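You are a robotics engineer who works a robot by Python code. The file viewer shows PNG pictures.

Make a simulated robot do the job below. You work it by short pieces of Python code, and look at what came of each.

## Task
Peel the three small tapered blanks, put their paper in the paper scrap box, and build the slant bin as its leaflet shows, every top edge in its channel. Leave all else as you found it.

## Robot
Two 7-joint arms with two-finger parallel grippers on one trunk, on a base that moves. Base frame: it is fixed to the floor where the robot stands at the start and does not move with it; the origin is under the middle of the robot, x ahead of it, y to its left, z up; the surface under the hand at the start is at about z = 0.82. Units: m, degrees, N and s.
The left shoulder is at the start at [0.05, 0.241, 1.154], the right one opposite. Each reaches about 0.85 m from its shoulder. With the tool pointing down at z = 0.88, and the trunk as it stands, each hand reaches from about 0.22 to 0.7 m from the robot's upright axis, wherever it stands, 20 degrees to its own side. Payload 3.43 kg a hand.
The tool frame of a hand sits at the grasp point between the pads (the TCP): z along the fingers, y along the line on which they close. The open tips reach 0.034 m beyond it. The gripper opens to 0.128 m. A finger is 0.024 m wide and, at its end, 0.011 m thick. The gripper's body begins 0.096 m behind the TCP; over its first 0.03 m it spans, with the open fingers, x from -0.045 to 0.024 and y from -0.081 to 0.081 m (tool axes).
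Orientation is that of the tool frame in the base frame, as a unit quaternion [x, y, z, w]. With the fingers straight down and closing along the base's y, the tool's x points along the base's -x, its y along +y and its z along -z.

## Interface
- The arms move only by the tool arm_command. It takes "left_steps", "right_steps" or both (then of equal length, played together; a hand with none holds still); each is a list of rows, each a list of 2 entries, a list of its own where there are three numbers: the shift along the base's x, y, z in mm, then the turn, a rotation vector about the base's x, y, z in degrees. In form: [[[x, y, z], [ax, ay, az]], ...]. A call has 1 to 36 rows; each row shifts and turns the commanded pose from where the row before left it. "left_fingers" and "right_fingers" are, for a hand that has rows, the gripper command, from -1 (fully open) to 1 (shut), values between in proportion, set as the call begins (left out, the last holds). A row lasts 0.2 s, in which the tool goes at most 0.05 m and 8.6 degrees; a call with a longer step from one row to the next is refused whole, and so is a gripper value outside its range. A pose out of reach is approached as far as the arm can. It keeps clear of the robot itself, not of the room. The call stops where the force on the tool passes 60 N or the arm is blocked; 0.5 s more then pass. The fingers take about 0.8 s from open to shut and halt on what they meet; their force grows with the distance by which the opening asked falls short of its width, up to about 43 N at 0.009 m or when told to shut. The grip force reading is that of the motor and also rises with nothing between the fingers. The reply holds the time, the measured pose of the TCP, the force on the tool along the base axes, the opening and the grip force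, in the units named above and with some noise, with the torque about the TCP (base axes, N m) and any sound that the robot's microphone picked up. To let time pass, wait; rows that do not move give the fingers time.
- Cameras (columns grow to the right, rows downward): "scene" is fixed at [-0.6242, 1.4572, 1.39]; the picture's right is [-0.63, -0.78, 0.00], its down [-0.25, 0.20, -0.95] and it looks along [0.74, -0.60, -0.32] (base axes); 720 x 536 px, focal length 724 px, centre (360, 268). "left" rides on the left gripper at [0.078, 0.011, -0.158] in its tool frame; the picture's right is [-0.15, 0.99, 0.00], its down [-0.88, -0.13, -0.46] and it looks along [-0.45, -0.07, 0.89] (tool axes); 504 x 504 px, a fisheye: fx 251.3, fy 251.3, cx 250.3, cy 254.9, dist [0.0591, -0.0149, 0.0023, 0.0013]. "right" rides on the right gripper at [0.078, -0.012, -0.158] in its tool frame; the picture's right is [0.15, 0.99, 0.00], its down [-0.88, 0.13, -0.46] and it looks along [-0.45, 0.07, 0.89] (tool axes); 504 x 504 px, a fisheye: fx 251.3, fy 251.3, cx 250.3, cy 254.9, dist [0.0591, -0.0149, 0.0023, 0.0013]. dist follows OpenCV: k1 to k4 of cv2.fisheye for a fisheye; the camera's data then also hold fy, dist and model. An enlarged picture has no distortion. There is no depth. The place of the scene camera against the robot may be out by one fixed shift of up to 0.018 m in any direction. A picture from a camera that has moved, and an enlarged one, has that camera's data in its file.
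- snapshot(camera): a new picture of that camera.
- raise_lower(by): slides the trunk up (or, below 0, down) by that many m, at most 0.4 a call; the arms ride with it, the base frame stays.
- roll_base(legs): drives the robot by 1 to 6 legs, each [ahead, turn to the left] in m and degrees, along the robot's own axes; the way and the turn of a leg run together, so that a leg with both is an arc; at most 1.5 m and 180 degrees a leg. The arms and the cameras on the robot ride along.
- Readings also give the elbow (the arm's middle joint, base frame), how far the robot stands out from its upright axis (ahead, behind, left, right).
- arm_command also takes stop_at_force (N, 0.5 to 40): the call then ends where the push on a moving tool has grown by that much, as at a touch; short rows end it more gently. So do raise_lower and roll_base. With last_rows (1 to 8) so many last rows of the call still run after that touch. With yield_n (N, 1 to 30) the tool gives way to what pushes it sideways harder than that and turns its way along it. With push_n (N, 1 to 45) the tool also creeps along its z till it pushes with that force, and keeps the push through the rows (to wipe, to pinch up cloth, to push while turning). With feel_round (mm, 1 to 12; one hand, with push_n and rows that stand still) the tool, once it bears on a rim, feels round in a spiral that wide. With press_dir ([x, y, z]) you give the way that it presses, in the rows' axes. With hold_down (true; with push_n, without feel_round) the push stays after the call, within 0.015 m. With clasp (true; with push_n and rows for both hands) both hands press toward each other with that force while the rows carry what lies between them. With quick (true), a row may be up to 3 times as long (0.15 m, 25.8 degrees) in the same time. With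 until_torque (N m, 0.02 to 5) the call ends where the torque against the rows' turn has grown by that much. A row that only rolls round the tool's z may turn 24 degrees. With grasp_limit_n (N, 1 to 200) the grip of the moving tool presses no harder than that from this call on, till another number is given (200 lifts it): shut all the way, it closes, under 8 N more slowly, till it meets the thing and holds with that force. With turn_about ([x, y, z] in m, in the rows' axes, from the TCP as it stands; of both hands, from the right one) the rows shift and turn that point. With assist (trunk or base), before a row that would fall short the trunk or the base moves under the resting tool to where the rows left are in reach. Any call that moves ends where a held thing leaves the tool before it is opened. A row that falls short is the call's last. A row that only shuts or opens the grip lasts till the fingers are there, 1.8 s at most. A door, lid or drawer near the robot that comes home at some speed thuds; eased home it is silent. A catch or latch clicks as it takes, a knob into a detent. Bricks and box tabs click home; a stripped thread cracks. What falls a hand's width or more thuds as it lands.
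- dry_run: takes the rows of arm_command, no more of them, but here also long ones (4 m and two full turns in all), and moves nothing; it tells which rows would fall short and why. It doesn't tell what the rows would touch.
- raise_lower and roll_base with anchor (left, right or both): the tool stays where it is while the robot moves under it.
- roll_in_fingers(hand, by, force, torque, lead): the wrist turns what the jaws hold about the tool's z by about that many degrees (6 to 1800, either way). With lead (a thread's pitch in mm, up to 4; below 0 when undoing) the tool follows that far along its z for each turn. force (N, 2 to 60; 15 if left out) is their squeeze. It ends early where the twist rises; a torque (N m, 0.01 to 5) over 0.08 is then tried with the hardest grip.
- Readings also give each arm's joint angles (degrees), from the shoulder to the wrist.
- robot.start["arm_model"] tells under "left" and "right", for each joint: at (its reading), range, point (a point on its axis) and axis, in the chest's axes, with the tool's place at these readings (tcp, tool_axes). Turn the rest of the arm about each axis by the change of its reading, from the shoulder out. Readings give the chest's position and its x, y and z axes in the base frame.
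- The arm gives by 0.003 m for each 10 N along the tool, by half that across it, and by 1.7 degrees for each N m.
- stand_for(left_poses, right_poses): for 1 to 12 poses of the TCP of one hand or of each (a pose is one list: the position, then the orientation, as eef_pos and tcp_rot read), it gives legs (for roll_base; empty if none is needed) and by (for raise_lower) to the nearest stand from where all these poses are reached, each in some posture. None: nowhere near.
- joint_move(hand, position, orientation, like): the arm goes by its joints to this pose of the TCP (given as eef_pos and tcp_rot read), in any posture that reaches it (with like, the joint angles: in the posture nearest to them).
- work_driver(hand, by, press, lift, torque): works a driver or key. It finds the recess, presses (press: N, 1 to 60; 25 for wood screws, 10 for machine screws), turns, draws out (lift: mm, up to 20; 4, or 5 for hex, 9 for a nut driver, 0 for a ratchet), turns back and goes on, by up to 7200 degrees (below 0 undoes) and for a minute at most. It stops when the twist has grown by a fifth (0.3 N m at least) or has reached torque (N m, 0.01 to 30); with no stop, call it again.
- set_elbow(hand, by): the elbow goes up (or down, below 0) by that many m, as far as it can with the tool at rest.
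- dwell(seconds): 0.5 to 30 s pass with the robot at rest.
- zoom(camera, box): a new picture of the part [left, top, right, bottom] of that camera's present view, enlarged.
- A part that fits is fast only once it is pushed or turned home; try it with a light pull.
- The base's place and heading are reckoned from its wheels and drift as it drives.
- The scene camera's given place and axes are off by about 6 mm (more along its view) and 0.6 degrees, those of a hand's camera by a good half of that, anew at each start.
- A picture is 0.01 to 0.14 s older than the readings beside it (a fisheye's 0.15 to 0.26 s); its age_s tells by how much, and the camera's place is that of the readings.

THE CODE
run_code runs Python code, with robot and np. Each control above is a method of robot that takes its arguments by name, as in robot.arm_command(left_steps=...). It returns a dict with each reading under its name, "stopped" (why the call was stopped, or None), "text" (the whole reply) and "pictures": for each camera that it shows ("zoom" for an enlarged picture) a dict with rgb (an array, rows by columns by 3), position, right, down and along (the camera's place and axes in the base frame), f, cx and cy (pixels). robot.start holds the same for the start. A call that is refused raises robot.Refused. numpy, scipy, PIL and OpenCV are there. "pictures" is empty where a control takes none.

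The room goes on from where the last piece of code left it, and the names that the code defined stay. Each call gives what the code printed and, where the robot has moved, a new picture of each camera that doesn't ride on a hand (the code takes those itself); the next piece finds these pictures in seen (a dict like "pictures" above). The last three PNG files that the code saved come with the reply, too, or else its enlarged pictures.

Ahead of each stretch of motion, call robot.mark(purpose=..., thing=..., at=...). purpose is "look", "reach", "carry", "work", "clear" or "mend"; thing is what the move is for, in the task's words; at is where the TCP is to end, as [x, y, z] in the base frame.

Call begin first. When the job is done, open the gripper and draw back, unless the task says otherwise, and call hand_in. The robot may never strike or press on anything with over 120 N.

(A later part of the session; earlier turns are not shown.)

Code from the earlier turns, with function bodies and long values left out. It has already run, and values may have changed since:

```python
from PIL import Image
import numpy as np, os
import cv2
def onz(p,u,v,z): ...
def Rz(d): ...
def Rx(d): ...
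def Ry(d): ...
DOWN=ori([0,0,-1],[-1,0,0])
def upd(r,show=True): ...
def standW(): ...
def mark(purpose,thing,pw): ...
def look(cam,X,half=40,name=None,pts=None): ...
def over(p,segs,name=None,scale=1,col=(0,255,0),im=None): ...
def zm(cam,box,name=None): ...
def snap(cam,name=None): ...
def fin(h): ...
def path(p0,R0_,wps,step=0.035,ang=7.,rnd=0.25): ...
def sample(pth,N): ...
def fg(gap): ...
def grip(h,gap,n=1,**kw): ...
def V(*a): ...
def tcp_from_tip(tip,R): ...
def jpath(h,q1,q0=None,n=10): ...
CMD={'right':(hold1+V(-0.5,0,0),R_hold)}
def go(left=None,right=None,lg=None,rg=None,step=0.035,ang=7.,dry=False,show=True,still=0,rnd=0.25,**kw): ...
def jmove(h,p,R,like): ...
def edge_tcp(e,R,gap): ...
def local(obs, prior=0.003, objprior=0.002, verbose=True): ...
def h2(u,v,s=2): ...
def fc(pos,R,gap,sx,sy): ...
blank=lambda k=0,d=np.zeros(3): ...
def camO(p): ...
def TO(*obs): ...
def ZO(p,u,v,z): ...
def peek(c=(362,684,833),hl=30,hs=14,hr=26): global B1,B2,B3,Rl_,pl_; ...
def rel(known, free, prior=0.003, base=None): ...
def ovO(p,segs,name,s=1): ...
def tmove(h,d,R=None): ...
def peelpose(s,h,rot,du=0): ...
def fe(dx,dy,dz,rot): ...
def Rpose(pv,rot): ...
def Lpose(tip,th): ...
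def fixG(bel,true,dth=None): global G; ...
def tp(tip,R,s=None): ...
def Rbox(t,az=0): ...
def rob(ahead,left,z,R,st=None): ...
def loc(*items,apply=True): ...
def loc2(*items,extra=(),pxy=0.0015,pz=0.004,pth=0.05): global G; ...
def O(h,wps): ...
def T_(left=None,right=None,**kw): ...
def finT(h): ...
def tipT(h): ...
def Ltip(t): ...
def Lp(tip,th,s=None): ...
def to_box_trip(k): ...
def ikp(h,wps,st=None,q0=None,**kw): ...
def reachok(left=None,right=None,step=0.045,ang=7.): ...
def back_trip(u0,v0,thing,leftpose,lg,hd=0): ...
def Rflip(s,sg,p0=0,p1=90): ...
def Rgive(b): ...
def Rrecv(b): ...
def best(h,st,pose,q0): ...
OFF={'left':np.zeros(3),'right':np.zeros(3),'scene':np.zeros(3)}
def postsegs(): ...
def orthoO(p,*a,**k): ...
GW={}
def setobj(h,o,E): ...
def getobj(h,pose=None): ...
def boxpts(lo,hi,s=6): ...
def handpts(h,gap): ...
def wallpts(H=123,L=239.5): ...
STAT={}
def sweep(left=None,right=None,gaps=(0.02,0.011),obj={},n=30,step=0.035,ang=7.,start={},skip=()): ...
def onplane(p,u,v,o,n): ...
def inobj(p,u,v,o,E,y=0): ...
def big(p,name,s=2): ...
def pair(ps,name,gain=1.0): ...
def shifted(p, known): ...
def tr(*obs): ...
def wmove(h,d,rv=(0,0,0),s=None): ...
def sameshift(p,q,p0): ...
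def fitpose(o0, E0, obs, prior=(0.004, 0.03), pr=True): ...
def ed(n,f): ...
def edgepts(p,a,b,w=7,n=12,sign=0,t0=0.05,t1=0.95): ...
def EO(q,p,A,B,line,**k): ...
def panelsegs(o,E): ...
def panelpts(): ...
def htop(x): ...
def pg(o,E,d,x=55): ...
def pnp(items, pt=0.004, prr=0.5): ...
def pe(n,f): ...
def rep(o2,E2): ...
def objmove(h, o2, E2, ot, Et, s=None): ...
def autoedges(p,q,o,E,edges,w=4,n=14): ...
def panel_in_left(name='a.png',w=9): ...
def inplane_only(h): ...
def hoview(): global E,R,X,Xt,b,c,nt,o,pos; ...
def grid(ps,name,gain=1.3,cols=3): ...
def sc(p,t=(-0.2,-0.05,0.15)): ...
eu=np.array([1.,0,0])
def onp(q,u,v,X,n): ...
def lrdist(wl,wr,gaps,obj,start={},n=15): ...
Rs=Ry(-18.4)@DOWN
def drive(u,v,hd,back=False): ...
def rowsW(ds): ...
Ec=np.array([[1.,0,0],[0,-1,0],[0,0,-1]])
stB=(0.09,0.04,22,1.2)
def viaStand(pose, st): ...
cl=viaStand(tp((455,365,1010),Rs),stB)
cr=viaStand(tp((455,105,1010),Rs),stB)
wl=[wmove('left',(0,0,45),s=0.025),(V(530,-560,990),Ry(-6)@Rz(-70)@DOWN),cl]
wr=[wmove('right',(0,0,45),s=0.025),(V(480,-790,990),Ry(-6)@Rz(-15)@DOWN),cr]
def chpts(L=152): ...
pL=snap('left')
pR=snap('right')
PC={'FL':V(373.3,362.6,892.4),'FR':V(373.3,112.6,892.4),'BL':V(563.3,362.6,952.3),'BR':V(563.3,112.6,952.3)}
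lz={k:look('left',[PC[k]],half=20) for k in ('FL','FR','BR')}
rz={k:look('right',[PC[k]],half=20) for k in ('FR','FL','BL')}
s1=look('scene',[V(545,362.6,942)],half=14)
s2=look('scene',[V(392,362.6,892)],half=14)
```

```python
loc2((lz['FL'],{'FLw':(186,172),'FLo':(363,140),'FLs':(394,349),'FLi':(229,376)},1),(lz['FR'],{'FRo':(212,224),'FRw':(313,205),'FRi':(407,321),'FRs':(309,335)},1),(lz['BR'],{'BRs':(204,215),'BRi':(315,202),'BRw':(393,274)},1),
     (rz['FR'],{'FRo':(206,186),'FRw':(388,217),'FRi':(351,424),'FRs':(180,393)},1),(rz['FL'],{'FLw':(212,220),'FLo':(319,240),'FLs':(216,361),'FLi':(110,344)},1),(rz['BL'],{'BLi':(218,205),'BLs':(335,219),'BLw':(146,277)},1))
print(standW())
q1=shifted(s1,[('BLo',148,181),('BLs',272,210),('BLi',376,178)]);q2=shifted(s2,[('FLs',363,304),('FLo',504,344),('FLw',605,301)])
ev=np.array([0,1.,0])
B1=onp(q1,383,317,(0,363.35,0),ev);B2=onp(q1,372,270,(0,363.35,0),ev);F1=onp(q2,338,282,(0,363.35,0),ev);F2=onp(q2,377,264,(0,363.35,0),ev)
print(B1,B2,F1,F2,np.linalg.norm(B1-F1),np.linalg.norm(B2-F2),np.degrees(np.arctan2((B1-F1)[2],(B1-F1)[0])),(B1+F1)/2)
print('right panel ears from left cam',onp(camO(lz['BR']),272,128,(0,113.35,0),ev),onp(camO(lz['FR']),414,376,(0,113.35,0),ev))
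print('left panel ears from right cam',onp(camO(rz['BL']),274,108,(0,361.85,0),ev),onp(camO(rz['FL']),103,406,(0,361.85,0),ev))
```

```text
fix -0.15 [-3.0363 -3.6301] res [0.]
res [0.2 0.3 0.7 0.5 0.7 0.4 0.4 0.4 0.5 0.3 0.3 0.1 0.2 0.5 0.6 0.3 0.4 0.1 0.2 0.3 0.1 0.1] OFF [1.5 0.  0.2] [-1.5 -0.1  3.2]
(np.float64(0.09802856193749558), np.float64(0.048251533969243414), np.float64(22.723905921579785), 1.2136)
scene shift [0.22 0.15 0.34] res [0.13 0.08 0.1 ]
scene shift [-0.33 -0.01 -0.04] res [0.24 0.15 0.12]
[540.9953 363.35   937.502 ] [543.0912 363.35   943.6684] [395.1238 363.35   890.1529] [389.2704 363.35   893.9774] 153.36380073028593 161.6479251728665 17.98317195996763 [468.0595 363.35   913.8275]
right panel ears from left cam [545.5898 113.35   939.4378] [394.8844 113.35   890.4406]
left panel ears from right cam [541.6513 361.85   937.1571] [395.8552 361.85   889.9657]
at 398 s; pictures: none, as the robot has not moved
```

```python
Rs=Ry(-18.0)@DOWN;nS=-Rs[:,2];Es=Rs@Ec
def handfor(h,o_,E_):
    R_=E_@GW[h][1].T;return (o_-R_@GW[h][0],R_)
seat={'L':V(468.1,362.6,913.8),'M':V(468.3,237.9,913.8),'R':V(468.3,112.6,913.8)}
wl=[handfor('left',seat['L']+0.04*nS,Es),handfor('left',seat['L']+0.011*nS,Es)+(0.015,)]
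wr=[handfor('right',seat['R']+0.04*nS,Es),handfor('right',seat['R']+0.011*nS,Es)+(0.015,)]
lrdist(wl,wr,(0.008,0.008),{})
mark('carry','short channels',wl[-1][0])
T_(left=wl,right=wr,step=0.025,still=2)
CL,CH,CW=152.,13.6,8.8
def chsegs(o_,E_,L=CL):
    return [o_+np.array([[-L/2,y,0],[L/2,y,0],[L/2,y,CH],[-L/2,y,CH],[-L/2,y,0]])/1000@E_.T for y in (-CW/2,CW/2)]
oL,EL=getobj('left');oR,ER=getobj('right')
sL=look('scene',[seat['L']+0.01*nS],half=32);sR=look('scene',[seat['R']+0.01*nS],half=28)
lo=look('left',[oL+EL@V(60,0,0)],half=35);ro=look('right',[oR+ER@V(60,0,0)],half=35)
lx=look('left',[oR+ER@V(76,0,0),oR+ER@V(-76,0,0)],half=50);rx=look('right',[oL+EL@V(76,0,0),oL+EL@V(-76,0,0)],half=50)
def ovs(p,segs): return dict(p,rgb=over(p,[np.asarray(x)-OFF[p['cam']] for x in segs]))
pair([sL,sR],'a.png',1.6);grid([lo,ro,lx,rx],'b.png',cols=2);pair([ovs(sL,chsegs(oL,EL)),ovs(sR,chsegs(oR,ER))],'c.png',1.4)
```

```text
[97, 96, 94, 93, 92, 90, 89, 89, 88, 88, 88, 88, 88, 88, 88]
t 400.3 stopped: None
  * left_mean force [-0.12, -0.15, -0.16]
  * right_mean force [-0.03, -0.24, -0.31]
  * left joints allow a turn about the tool's z of [220.0, -140.0]
  * right joints allow a turn about the tool's z of [230.0, -120.0]
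  left W [453.815  362.4472 959.5   ] z [ 0.31   0.002 -0.951] F [ 0.9041  0.4273 -0.9   ] gap 0.0082 gf 42.7 q [75.9, 47.7, -78.8, 119.8, 68.6, -83.2, 48.4] elb [0.17 0.57 1.16]
  right W [454.269  114.0025 959.4   ] z [ 0.312  0.001 -0.95 ] F [ 0.6079 -0.0224 -0.4   ] gap 0.0081 gf 43.1 q [94.6, 22.3, -100.0, 127.1, -106.0, 91.9, -52.1] elb [ 0.54 -0.13  1.23]
   left fin [452.2 362.2 959.6] err [-0.1 -0.3  1. ] [0.15 0.04 0.1 ]
   right fin [453.9 113.6 955.8] err [-0.9  1.  -0.2] [ 0.15 -0.14  0.22]
at 400 s; pictures: scene, a.png, b.png, c.png
```

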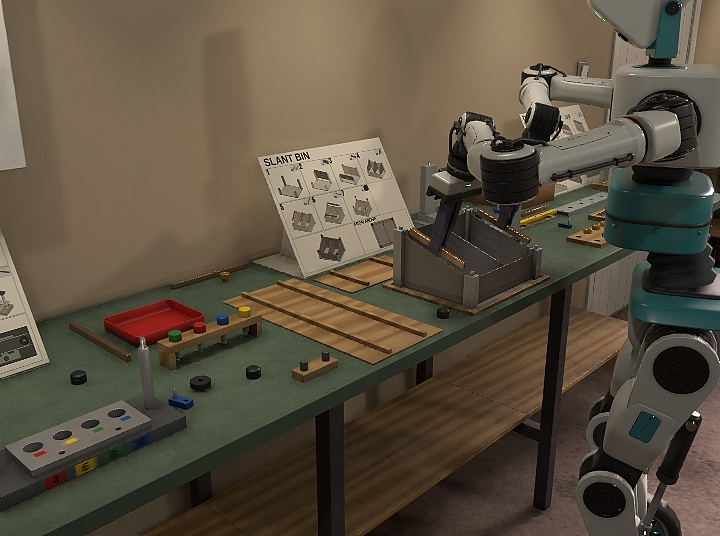

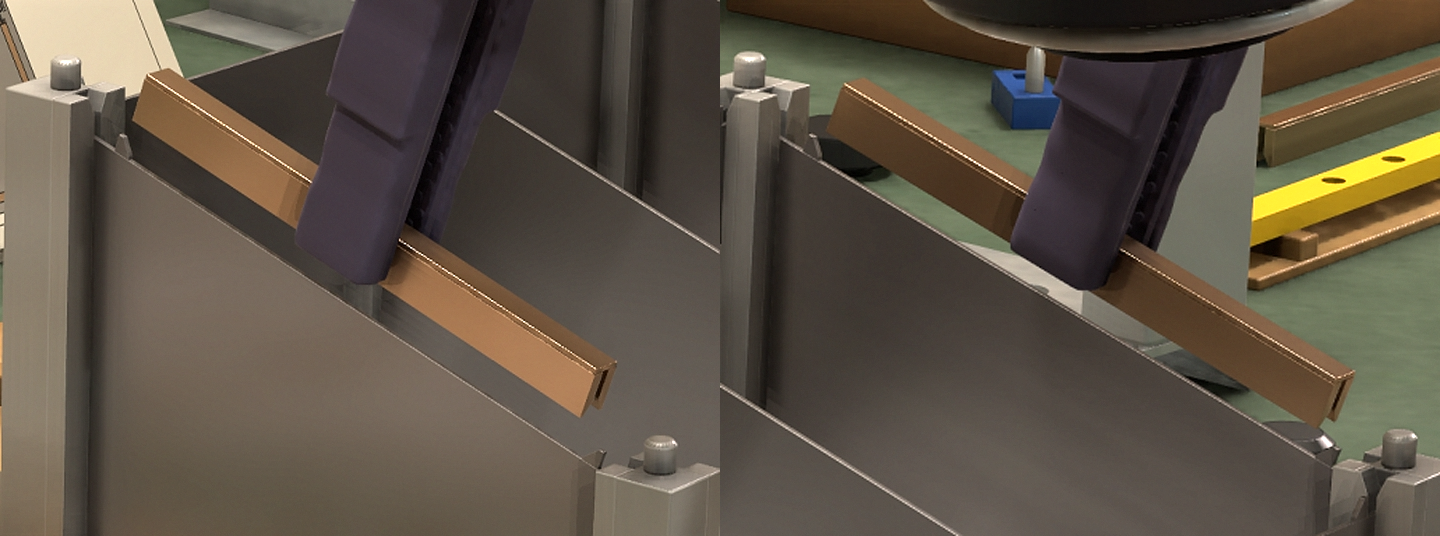

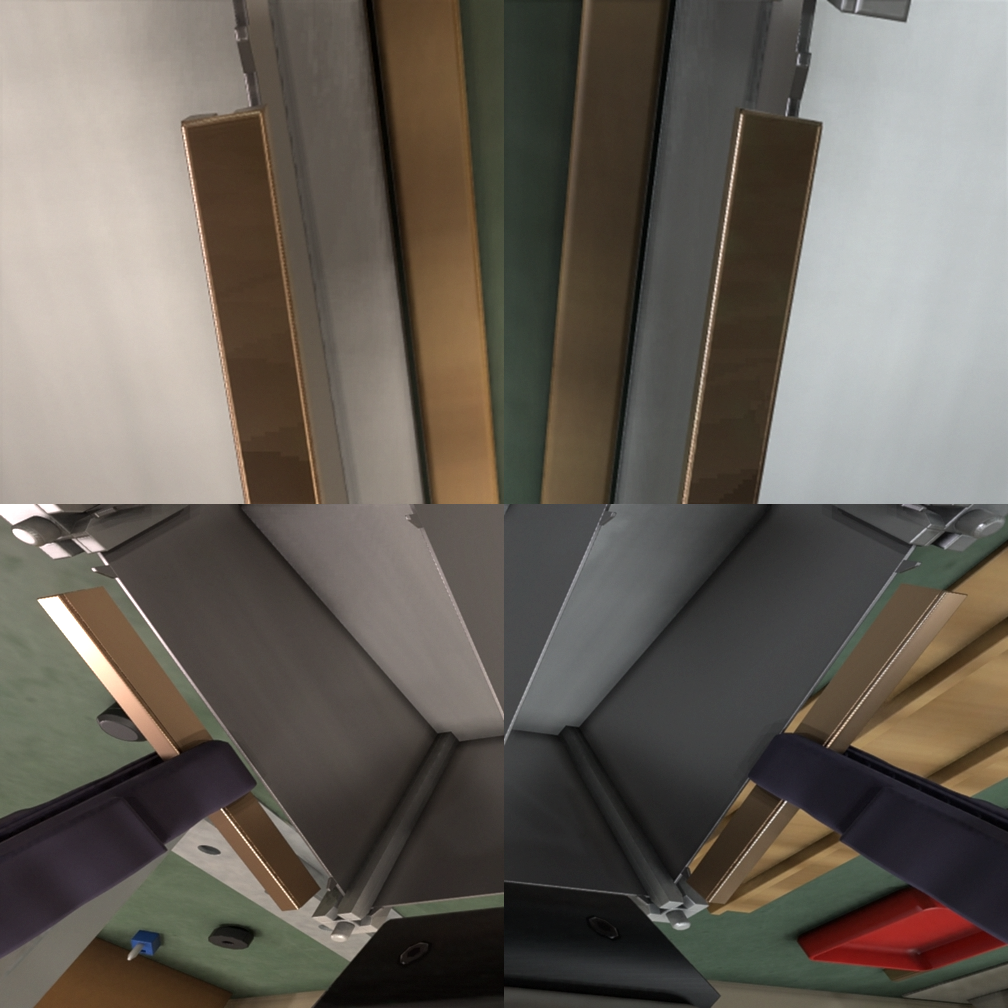

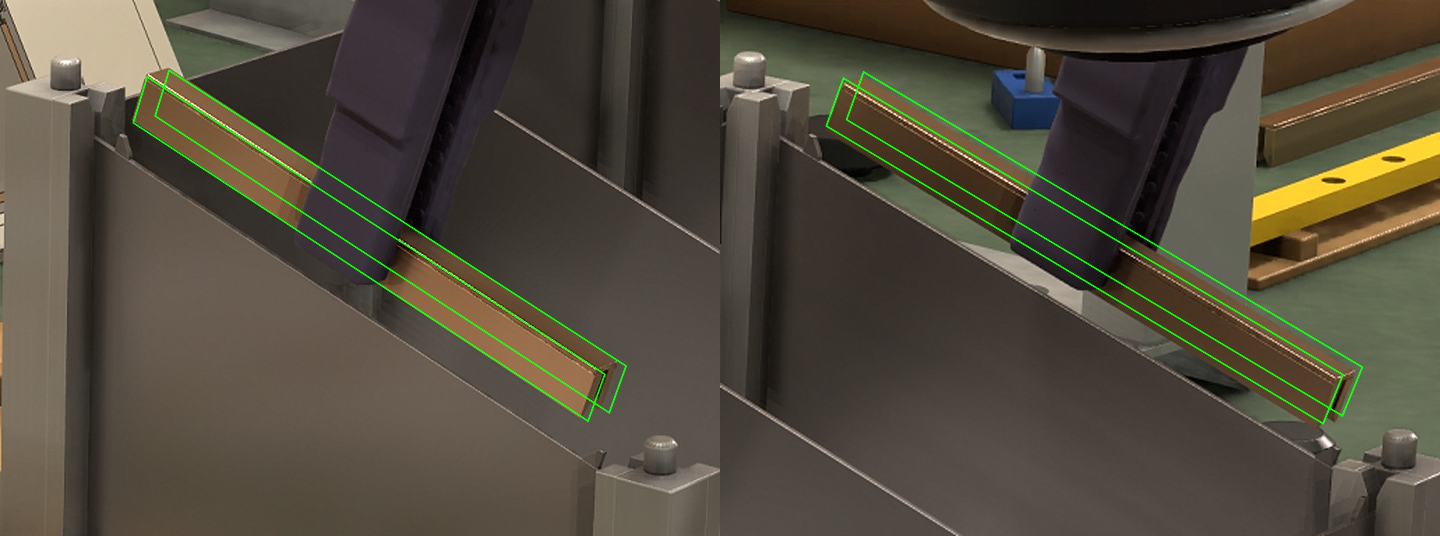

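```python
def chmeas(p,o_,E_,sheet_uv,chL,chR,ref,seatp,refz=825.5):
    q=camO(p);nn=E_[:,2]
    s_=onp(q,*sheet_uv,seatp*1000,nn)
    eL=edgepts(p,*chL,w=4)[0];eR=edgepts(p,*chR,w=4)[0]
    top=(o_+nn*0.0127)*1000
    a_=[onp(q,*x,top,nn) for x in eL];b_=[onp(q,*x,top,nn) for x in eR]
    print('sheet',s_.round(1),'ch edges',np.round(a_,1).tolist(),np.round(b_,1).tolist())
    e=edgepts(p,*ref,w=4)[0];r_=[onz(q,*x,refz/1000)*1000 for x in e];print('ref',np.round(r_,1).tolist())
    yaw=lambda P:np.degrees(np.arctan2(P[1][1]-P[0][1],P[1][0]-P[0][0]))
    print('yaw ch',yaw(a_),yaw(b_),'ref',yaw(r_))
chmeas(lo,oL,EL,(251,103),((183,135),(244,500)),((265,125),(317,500)),((463,20),(499,470)),seat['L'])
chmeas(ro,oR,ER,(289,112),((234,125),(181,500)),((317,135),(259,500)),((78,10),(38,500)),seat['R'])
for p,o_,E_,pts in ((sL,oL,EL,((134,121),(584,417),(147,77),(595,373))),(sR,oR,ER,((107,130),(605,424),(124,84),(619,378)))):
    q=sc(p,(0,0,0.15))
    print([(E_.T@(onp(q,*uv,(o_+V(0,4.1-2,0))*1000,ev)-(seat['L'] if p is sL else seat['R'])*1000)).round(1) for uv in pts])
```

```text
sheet [396.4 364.3 890.6] ch edges [[391.7, 358.0, 914.9], [425.5, 358.3, 925.9]] [[392.0, 366.1, 915.1], [426.6, 366.1, 926.3]]
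ref [[415.6, 394.9, 825.5], [487.7, 395.7, 825.5]]
yaw ch 0.4877213067855473 -0.08826827994147667 ref 0.5772135799737389
sheet [394.6 116.6 889.7] ch edges [[390.8, 109.4, 913.5], [425.1, 109.5, 924.7]] [[390.4, 118.2, 913.4], [423.8, 118.4, 924.3]]
ref [[409.9, 86.9, 825.5], [487.2, 87.6, 825.5]]
yaw ch 0.1589149224395248 0.20901060547270647 ref 0.48311711142337666
[array([-77.6,  -1.9,  11.2]), array([73.3, -2. , 11. ]), array([-77.6,  -1.9,  24.3]), array([72.1, -2. , 23.1])]
[array([-75.9,  -3. ,   9.1]), array([76.5, -3.5, 10.4]), array([-75.7,  -3.1,  22.3]), array([75.4, -3.5, 22.6])]
at 400 s; pictures: none, as the robot has not moved
```

```python
CL,CH,CW=150.6,12.9,8.4
ex=Es[:,0]
dl=V(0,2.7,0)+ex*0.0024-nS*0.006;dr=V(0,3.2,0)+ex*0.0013-nS*0.004
go(left=[wmove('left',dl*1000,nS*0.38)],right=[wmove('right',dr*1000,nS*0.3)],step=0.006,still=2)
oL,EL=getobj('left');oR,ER=getobj('right')
sL=look('scene',[seat['L']+0.01*nS],half=32);sR=look('scene',[seat['R']+0.01*nS],half=28)
lo=look('left',[oL+EL@V(60,0,0)],half=35);ro=look('right',[oR+ER@V(60,0,0)],half=35)
pair([sL,sR],'a.png',1.6);grid([lo,ro],'b.png',cols=2)
```

```text
t 401.2 stopped: None
  * left_mean force [0.06, 0.1, -0.51]
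  * right_mean force [-0.13, 0.02, -0.82]
  * left joints allow a turn about the tool's z of [220.0, -130.0]
  * right joints allow a turn about the tool's z of [230.0, -120.0]
  left W [453.9295 365.9964 952.8   ] z [ 0.31   0.    -0.951] F [ 0.4296 -0.3942 -1.4   ] gap 0.0082 gf 42.9 q [75.1, 48.0, -79.2, 119.5, 67.8, -82.4, 48.0] elb [0.16 0.58 1.16]
  right W [453.6128 116.2805 953.5   ] z [ 0.312  0.001 -0.95 ] F [ 1.1378  0.0732 -0.4   ] gap 0.0081 gf 42.2 q [94.1, 21.8, -100.5, 126.5, -106.8, 91.5, -52.0] elb [ 0.54 -0.13  1.23]
   left fin [454.3 364.2 951.7] err [ 2.5 -1.  -0.5] [ 0.17  0.02 -0.3 ]
   right fin [453.4 115.2 951.4] err [-1.4 -0.6 -0.4] [ 0.17 -0.08 -0.21]
at 401 s; pictures: scene, a.png, b.png
```

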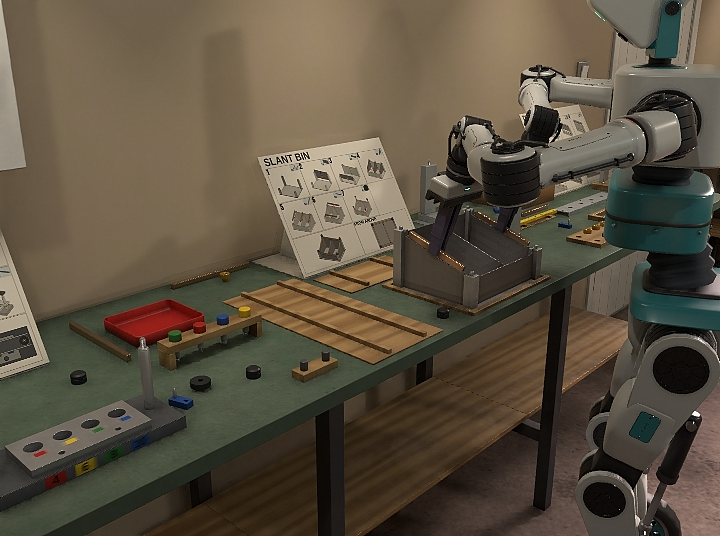

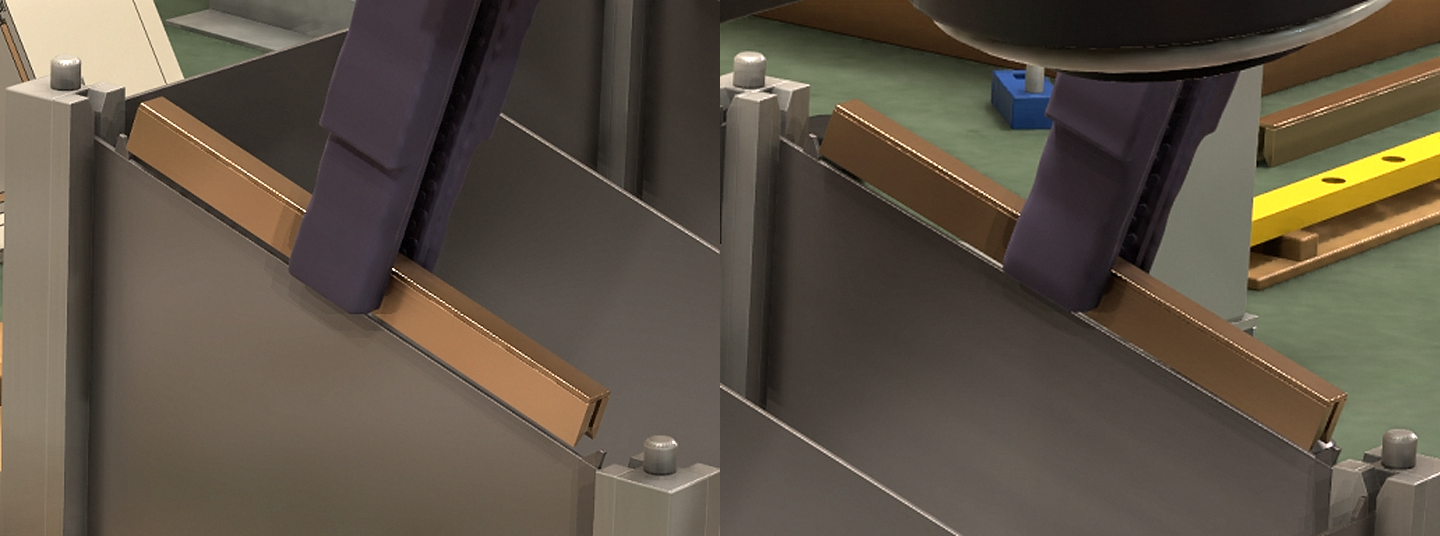

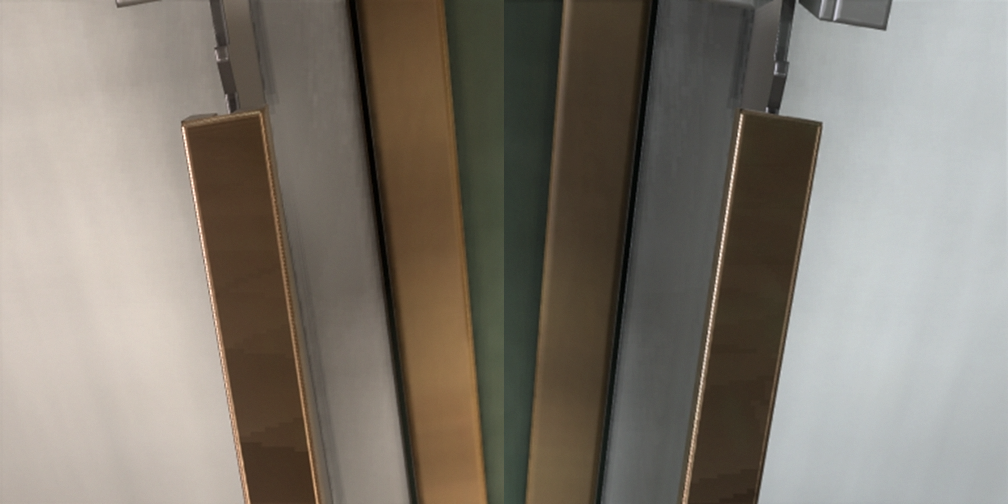

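```python
mark('work','short channel on the left panel',handfor('left',seat['L']-0.0114*nS,Es)[0])
p_before=finT('left')[0]
r=go(left=[wmove('left',(ex*0.5-nS*20)*1000/1000)],step=0.003,stop_at_force=20)
print((finT('left')[0]-p_before)@nS*1000, r['text'][-400:])
sL=look('scene',[seat['L']],half=32);lo=look('left',[seat['L']+ex*0.06],half=35)
pair([sL,lo],'a.png',1.6)
```

```text
t 403.1 stopped: None
  * left joints allow a turn about the tool's z of [230.0, -130.0]
  * heard snap
  left W [457.0066 365.5703 937.    ] z [ 0.31   0.003 -0.951] F [-4.8157  1.9051  9.    ] gap 0.0082 gf 42.7 q [73.8, 47.4, -81.1, 118.0, 65.4, -80.2, 48.1] elb [0.17 0.57 1.15]
  right W [453.123  116.3808 953.7   ] z [ 0.314  0.001 -0.95 ] F [ 1.0198 -0.0047 -0.4   ] gap 0.0081 gf 43.1 q [93.9, 21.7, -100.8, 126.5, -107.1, 91.4, -51.9] elb [ 0.54 -0.13  1.23]
   left fin [456.9 365.3 936.9] err [-0.6  0.1  3.9] [ 0.3  -0.06  0.02]
-14.842759499820621  126.5, -107.1, 91.4, -51.9]
right_elbow: [0.572, 0.0065, 1.228]
left joints allow a turn about the tool's z of: [230.0, -130.0]
trunk travel left (down, up): [-0.384, 0.017]
robot x, y, heading: [0.1, 0.0943, 34.4]
stands out: [0.482, 0.28, 0.519, 0.398]
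chest position: [0.0966, 0.0931, 1.2136]
chest axes: [[0.8264, 0.5631, 0.0009], [-0.5631, 0.8264, -0.0001], [-0.0008, -0.0004, 1.0]]
heard: snap
at 403 s; pictures: scene, a.png
```

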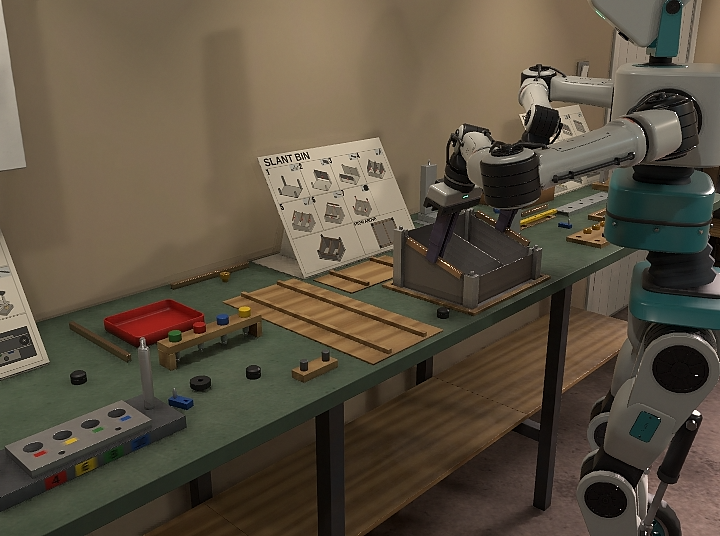

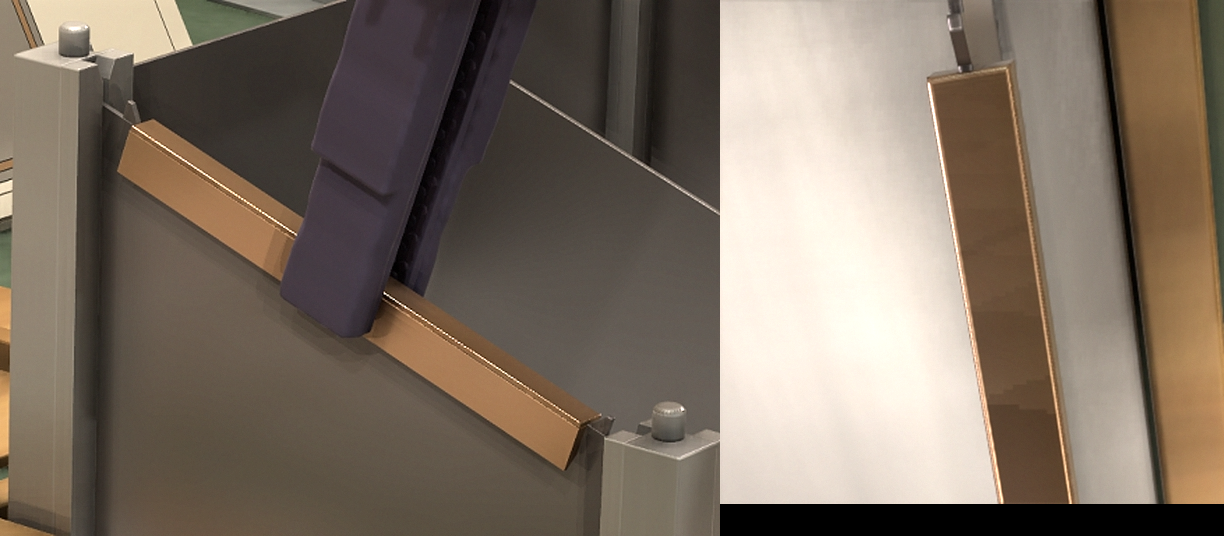

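```python
mark('work','short channel on the right panel',handfor('right',seat['R']-0.0114*nS,Es)[0])
p_before=finT('right')[0]
r=go(right=[wmove('right',(ex*0.3-nS*21))],step=0.003,stop_at_force=20)
print((finT('right')[0]-p_before)@nS*1000)
sR=look('scene',[seat['R']],half=28);ro=look('right',[seat['R']+ex*0.06],half=35)
pair([sR,ro],'a.png',1.6)
```

```text
t 405.1 stopped: None
  * right joints allow a turn about the tool's z of [240.0, -120.0]
  * heard snap
  left W [457.0066 365.5703 937.    ] z [ 0.312  0.003 -0.95 ] F [-4.8711  2.631   8.4   ] gap 0.0082 gf 42.6 q [73.7, 47.4, -81.1, 117.9, 65.4, -80.2, 48.1] elb [0.17 0.57 1.15]
  right W [459.1461 116.8824 937.7   ] z [ 0.308  0.005 -0.951] F [-0.8888 -1.3491 10.2   ] gap 0.0081 gf 42.8 q [92.3, 22.1, -102.5, 125.1, -109.5, 89.9, -53.1] elb [ 0.54 -0.13  1.22]
   right fin [459.  115.4 937.7] err [-2.  -0.4  6. ] [ 0.21  0.06 -0.1 ]
-13.179157045057739
at 405 s; pictures: scene, a.png
```

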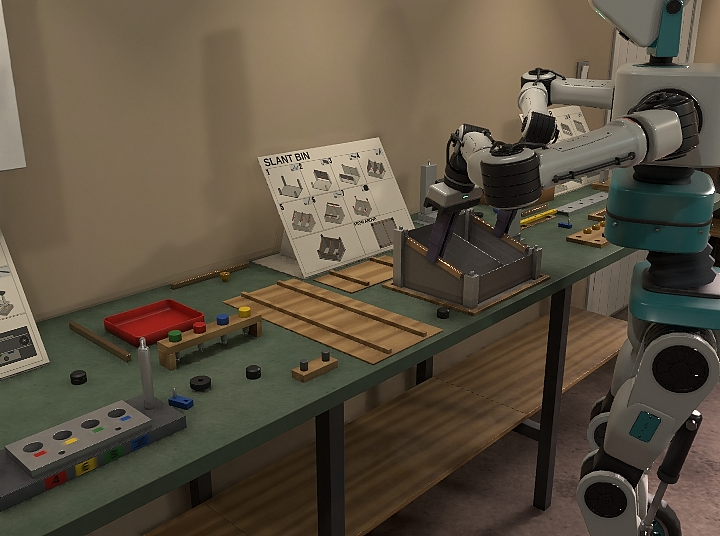

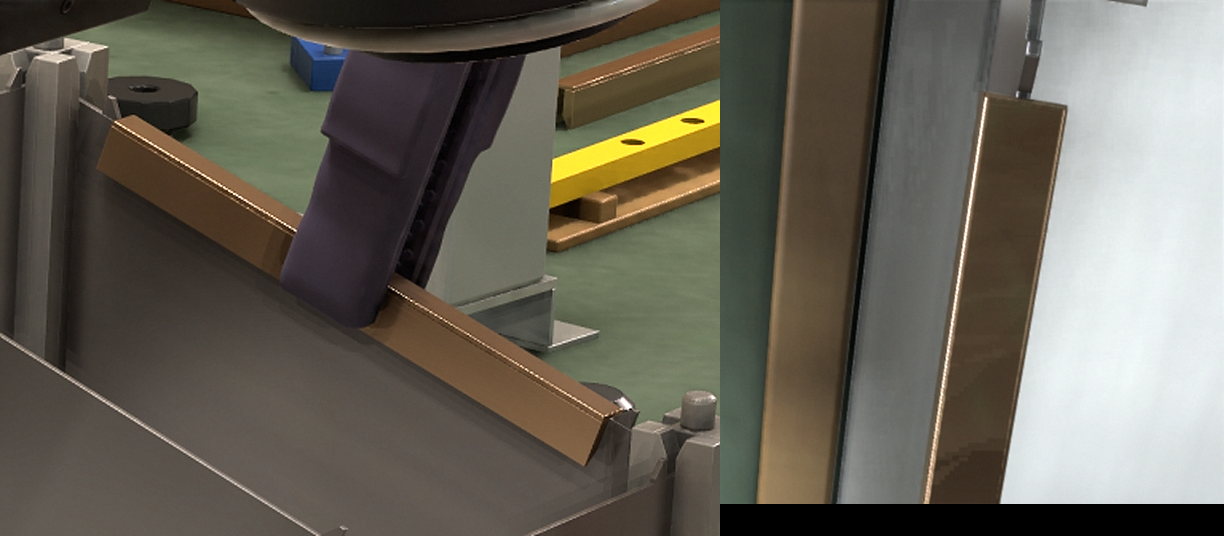

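```python
STAT['box']=boxpts((735,-628,819),(935,-405,949),8);STAT['damper']=boxpts((555,-130,819),(595,-90,1022),8)
R3=Ry(-7)@Rz(-90)@DOWN
pr,Rr_=finT('right');pl,Rl=finT('left')
wr=[(pr+0.04*nS,Rr_,0.025),tp((430,20,990),Ry(-12)@Rz(-25)@DOWN),tp((450,-200,1010),Ry(-8)@Rz(-65)@DOWN),tp((640,-400,960),R3),tp((690,-432,885),R3),tp((692,-432,858),R3,0.02)]
wl=[(pl+0.04*nS,Rl,0.025),tp((440,430,1000),Ry(-12)@DOWN),tp((420,510,1030),Ry(-5)@Rx(-10)@DOWN,0.006)]
ikp('right',wr);ikp('left',wl)
sweep(wl,wr,gaps=(0.022,0.018),skip=('pL','pR'));reachok(O('left',wl),O('right',wr))
a=look('scene',[V(693,-432,830)],half=16);ovO(a,chsegs(V(693,-432,819),Rz(90)),'a.png')
```

```text
right [  97.   21.  -98.  128. -102.   93.  -50.] err 0.000 elbow [ 0.55 -0.13  1.24] wrist [0.37 0.11 1.2 ]
right [101.  41. -90. 143. -88.  95. -29.] err 0.011 elbow [ 0.53 -0.23  1.26] wrist [0.38 0.02 1.26]
right [ 96. 109. -74. 143. -80.  98. -50.] err 0.094 elbow [ 0.28 -0.46  1.21] wrist [ 0.45 -0.23  1.29]
right [ 96. 103. -92.  94. -93.  87. -75.] err 0.021 elbow [ 0.31 -0.46  1.21] wrist [ 0.61 -0.4   1.23]
right [  91.   93. -102.   76.  -88.   72.  -85.] err 0.000 elbow [ 0.36 -0.44  1.21] wrist [ 0.66 -0.43  1.15]
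right [  88.   91. -105.   74.  -86.   67.  -85.] err 0.000 elbow [ 0.37 -0.44  1.21] wrist [ 0.66 -0.43  1.13]
left [ 77.  49. -78. 122.  70. -84.  49.] err 0.000 elbow [0.16 0.58 1.17] wrist [0.37 0.36 1.2 ]
left [ 84.  55. -73. 114.  85. -92.  36.] err 0.000 elbow [0.14 0.59 1.2 ] wrist [0.38 0.43 1.26]
left [ 90.  60. -75.  94. 100. -98.  13.] err 0.000 elbow [0.11 0.6  1.22] wrist [0.4  0.56 1.29]
{('left', 'FL'): (70, 0), ('left', 'BL'): (72, 0), ('left', 'back'): (72, 0), ('left', 'front'): (76, 0), ('right', 'FR'): (70, 1), ('right', 'BR'): (73, 0), ('right', 'back'): (73, 0), ('right', 'front'): (76, 0), ('right', 'box'): (17, 29), ('right', 'table'): (37, 29)}
right hand would fall short: row 7, 8, 9, 10, 11, 12 (row 7: joint 4 at its end (1 is at the shoulder); short by 0.036 m and 7.0 degrees; another posture of the arm reaches the last pose; with assist the robot looks for a place from which the rows are in reach)
at 405 s; pictures: scene, a.png
```

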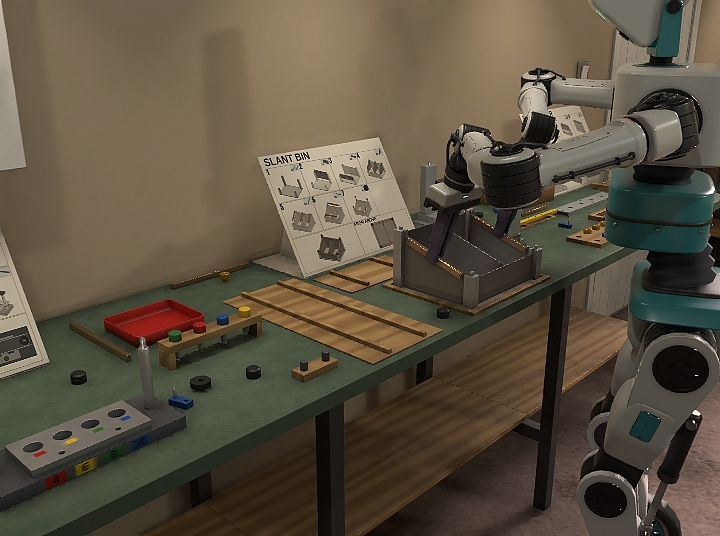

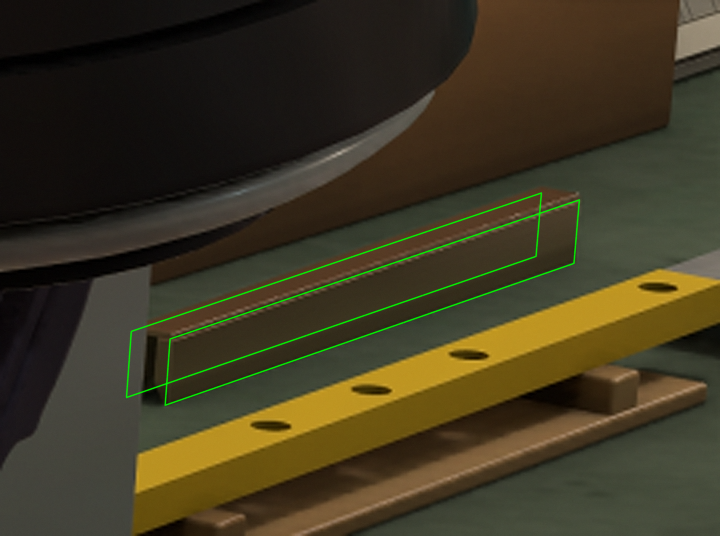

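```python
z=zm('scene',[500,165,530,187],'a.png')
print(TO((pR,*h2(140,544)),(seen['scene']|{'cam':'scene'},514.5,175.5)))
wr=[(pr+0.04*nS,Rr_,0.025),tp((500,50,1030),Ry(-10)@Rz(-20)@DOWN),tp((580,-110,1065),Ry(-6)@Rz(-55)@DOWN),tp((650,-290,1030),Ry(-7)@Rz(-80)@DOWN),tp((683,-425,930),R3),tp((690,-432,858),R3,0.025)]
ikp('right',wr)
sweep(wl,wr,gaps=(0.022,0.018),skip=('pL','pR'),n=50);reachok(O('left',wl),O('right',wr))
```

```text
(array([ 580.3261, -117.1143,  997.0313]), array([0.9633, 0.9633]))
right [  97.   21.  -98.  128. -102.   93.  -50.] err 0.000 elbow [ 0.55 -0.13  1.24] wrist [0.37 0.11 1.2 ]
right [105.  42. -89. 127. -84.  95. -52.] err 0.000 elbow [ 0.53 -0.24  1.28] wrist [0.45 0.05 1.3 ]
right [ 124.   72. -104.  120.  -78.   98.  -55.] err 0.000 elbow [ 0.44 -0.38  1.27] wrist [ 0.55 -0.11  1.33]
right [ 136.   92. -119.  103.  -92.  101.  -66.] err 0.000 elbow [ 0.37 -0.44  1.21] wrist [ 0.62 -0.29  1.3 ]
right [ 125.   96. -124.   80.  -95.   84.  -83.] err 0.000 elbow [ 0.35 -0.44  1.19] wrist [ 0.65 -0.42  1.2 ]
right [ 110.   92. -126.   74.  -87.   68.  -85.] err 0.000 elbow [ 0.37 -0.44  1.2 ] wrist [ 0.66 -0.43  1.13]
{('left', 'FL'): (70, 0), ('left', 'BL'): (72, 0), ('left', 'back'): (72, 0), ('left', 'front'): (76, 0), ('right', 'FR'): (70, 0), ('right', 'BR'): (68, 7), ('right', 'back'): (73, 0), ('right', 'front'): (76, 0), ('right', 'damper'): (33, 18), ('right', 'box'): (19, 49), ('right', 'table'): (37, 49)}
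every row is in reach
at 405 s; pictures: scene, a.png
```

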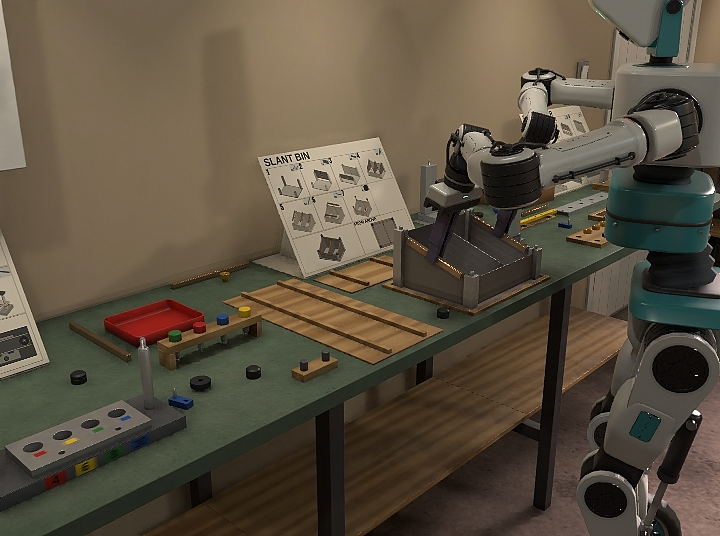

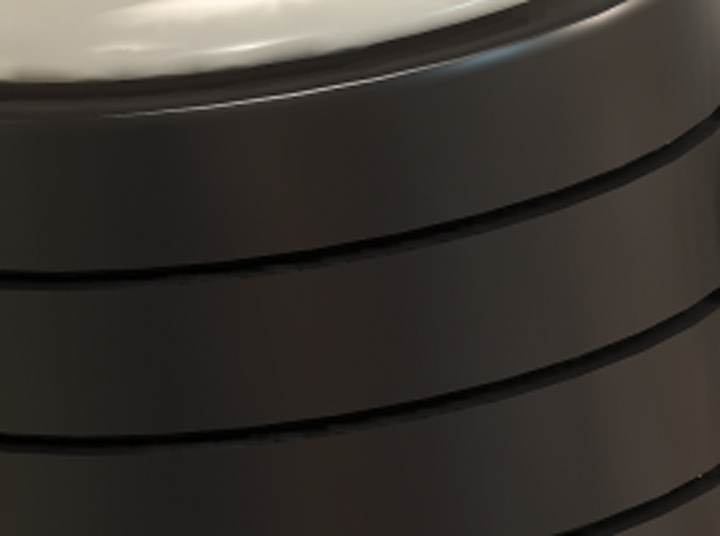

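```python
def release(hs,d,gap=0.022,n=2):
    # open while taking the push off; d in mm (W)
    kw={}
    for h in hs:
        kw[h+'_steps']=rowsW([d]+[(0,0,0)]*n);kw[h+'_fingers']=fg(gap)
    r=upd(robot.arm_command(**kw),False)
    for h in hs:
        if h in CMD: CMD[h]=(CMD[h][0]+V(*d),CMD[h][1])
    if r.get('heard') or r['stopped']: print(r.get('heard'),r['stopped'])
    return r
mark('clear','short channels',pr+0.04*nS)
release(['left','right'],nS*4,0.02)
mark('reach','third short channel',tp((692,-432,822),R3)[0])
T_(left=wl,right=wr,still=2,rg=0.017)
pR=snap('right');print(tipT('right')*1000)
orthoO(pR,0.62,0.76,-0.54,-0.33,0.8318,ppm=4500,name='a.png',grid=0.01)
Image.fromarray(cv2.resize(pR['rgb'],None,fx=2,fy=2,interpolation=cv2.INTER_CUBIC)).save('b.png')
a=look('scene',[V(693,-432,900)],half=40,name='c.png')
```

```text
t 411.5 stopped: None
  * left_mean force [-0.2, 0.12, 0.04]
  * right_mean force [0.23, 0.72, -0.73]
  * left joints allow a turn about the tool's z of [180.0, -160.0]
  * right joints allow a turn about the tool's z of [250.0, -80.0]
  left W [ 416.9915  516.0612 1064.1   ] z [ 0.085 -0.175 -0.981] F [0.5902 0.3895 0.5   ] gap 0.0199 gf 0.0 q [86.9, 59.1, -70.3, 93.3, 98.3, -100.2, 12.8] elb [0.11 0.6  1.21]
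  right W [ 686.8688 -429.8353  889.2   ] z [ 0.123 -0.002 -0.992] F [ 0.0755 -0.6279 -0.2   ] gap 0.0168 gf 0.1 q [80.0, 90.8, -96.8, 74.1, -86.0, 66.9, -84.8] elb [ 0.37 -0.44  1.21]
   left fin [ 416.2  515.3 1064.5] err [ 0.6 -0.6  1.4] [ 0.09  0.19 -0.11]
   right fin [ 686.6 -427.9  888.6] err [-0.7  4.   0.1] [-0.1   0.02  0.29]
[ 689.3003 -428.0257  858.0873]
at 412 s; pictures: scene, a.png, b.png, c.png
```

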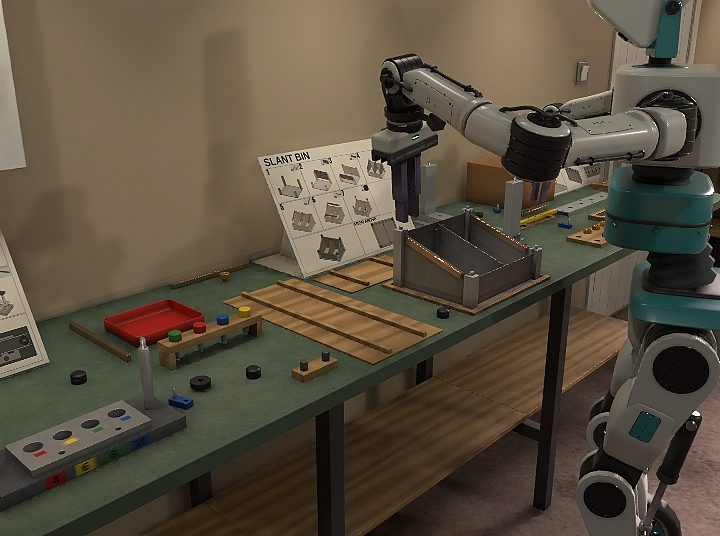

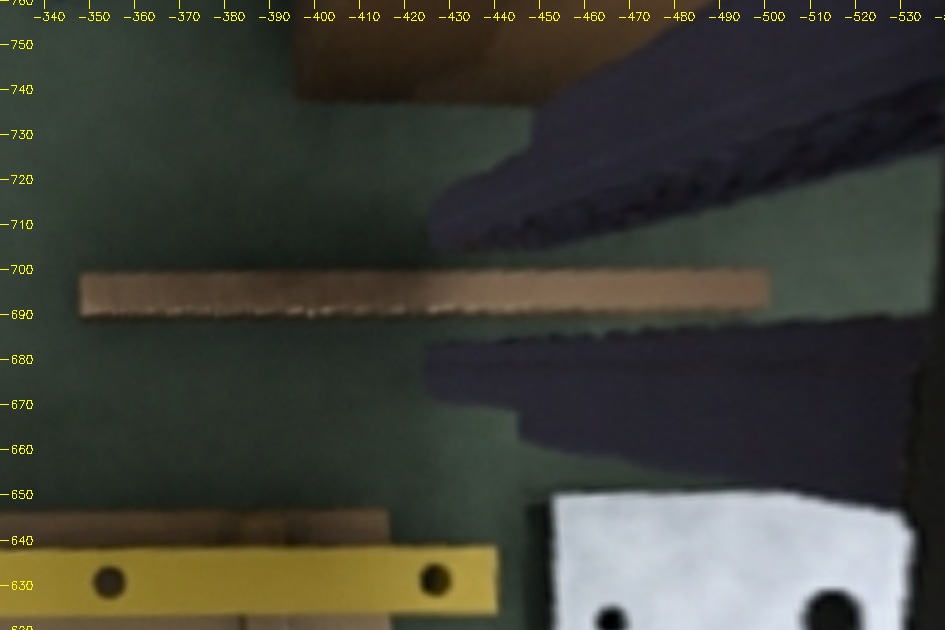

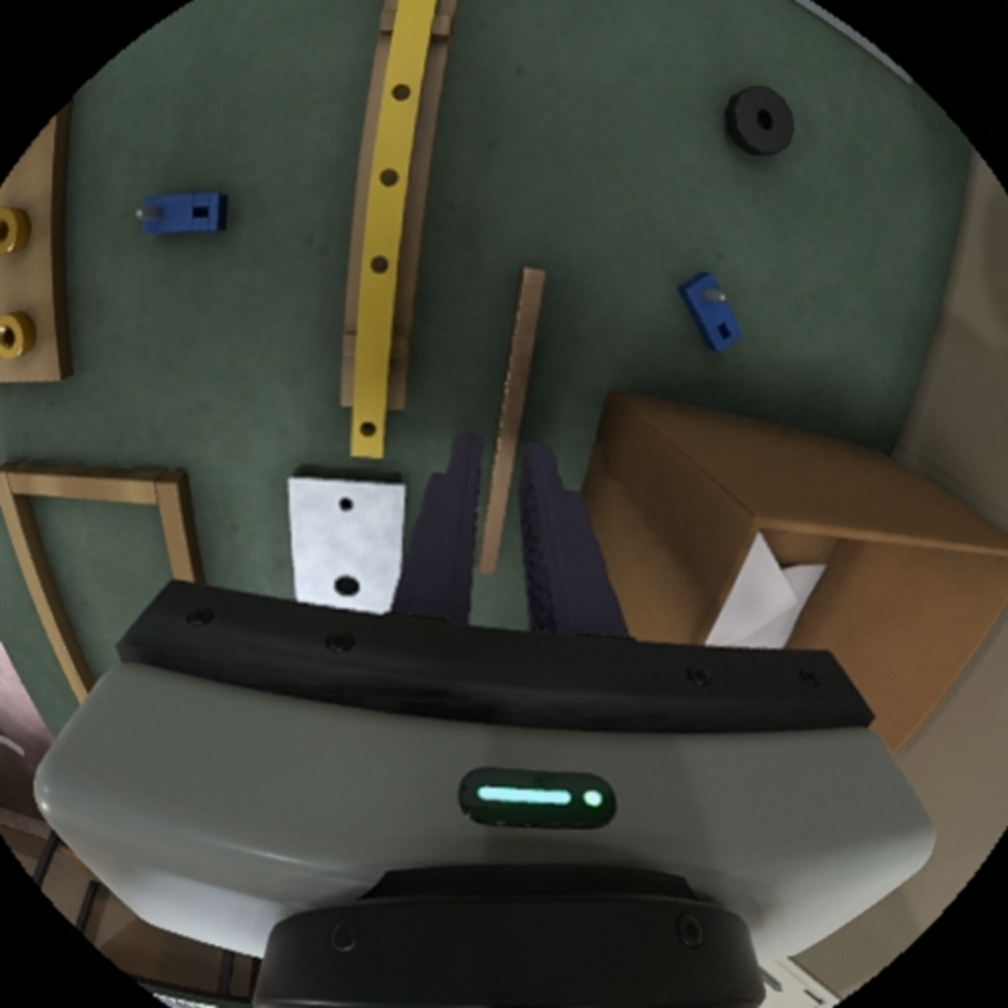

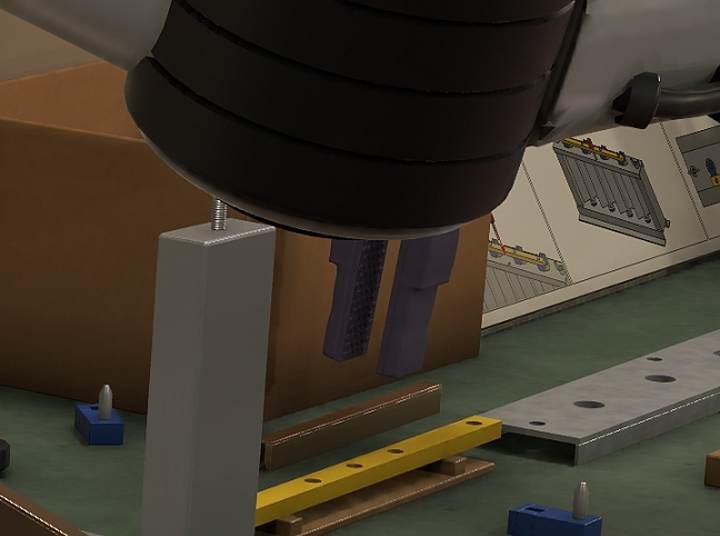

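```python
bc=ZO(pR,*h2(610,393),0.8222);print(bc,onp(camO(pR),*h2(757,520),bc,eu))
mark('reach','third short channel',tp((694.8,-424,823),R3)[0])
r=go(right=[wmove('right',(4.2,3.6,-18)),wmove('right',(6.0,3.6,-32.3),s=0.006)],step=0.015,stop_at_force=4,still=1)
pR=snap('right');print(tipT('right')*1000)
orthoO(pR,0.65,0.76,-0.54,-0.33,0.8345,ppm=4500,name='a.png',grid=0.01)
b=look('right',[V(694,-415,830)],half=40,name='b.png')
a=look('scene',[V(693,-432,835)],half=16,name='c.png')
```

```text
[ 743.1543 -399.102   822.2   ] [ 743.1543 -398.2748  950.2688]
t 413.4 stopped: None
  * right joints allow a turn about the tool's z of [250.0, -80.0]
  left W [ 416.9915  516.0612 1064.    ] z [ 0.086 -0.173 -0.981] F [-0.4096  0.4922 -0.3   ] gap 0.0199 gf 0.0 q [86.9, 59.1, -70.4, 93.3, 98.3, -100.2, 12.8] elb [0.11 0.6  1.21]
  right W [ 693.6498 -426.6308  858.8   ] z [ 0.124 -0.004 -0.992] F [-0.8439 -0.1334 -0.2   ] gap 0.0168 gf 0.1 q [76.3, 87.4, -99.0, 70.8, -83.6, 61.5, -85.4] elb [ 0.38 -0.43  1.2 ]
   right fin [ 693.1 -426.   856.7] err [-0.3  2.4  0.5] [-0.11 -0.09  0.37]
[ 695.7924 -426.0601  826.1634]
at 413 s; pictures: scene, a.png, b.png, c.png
```

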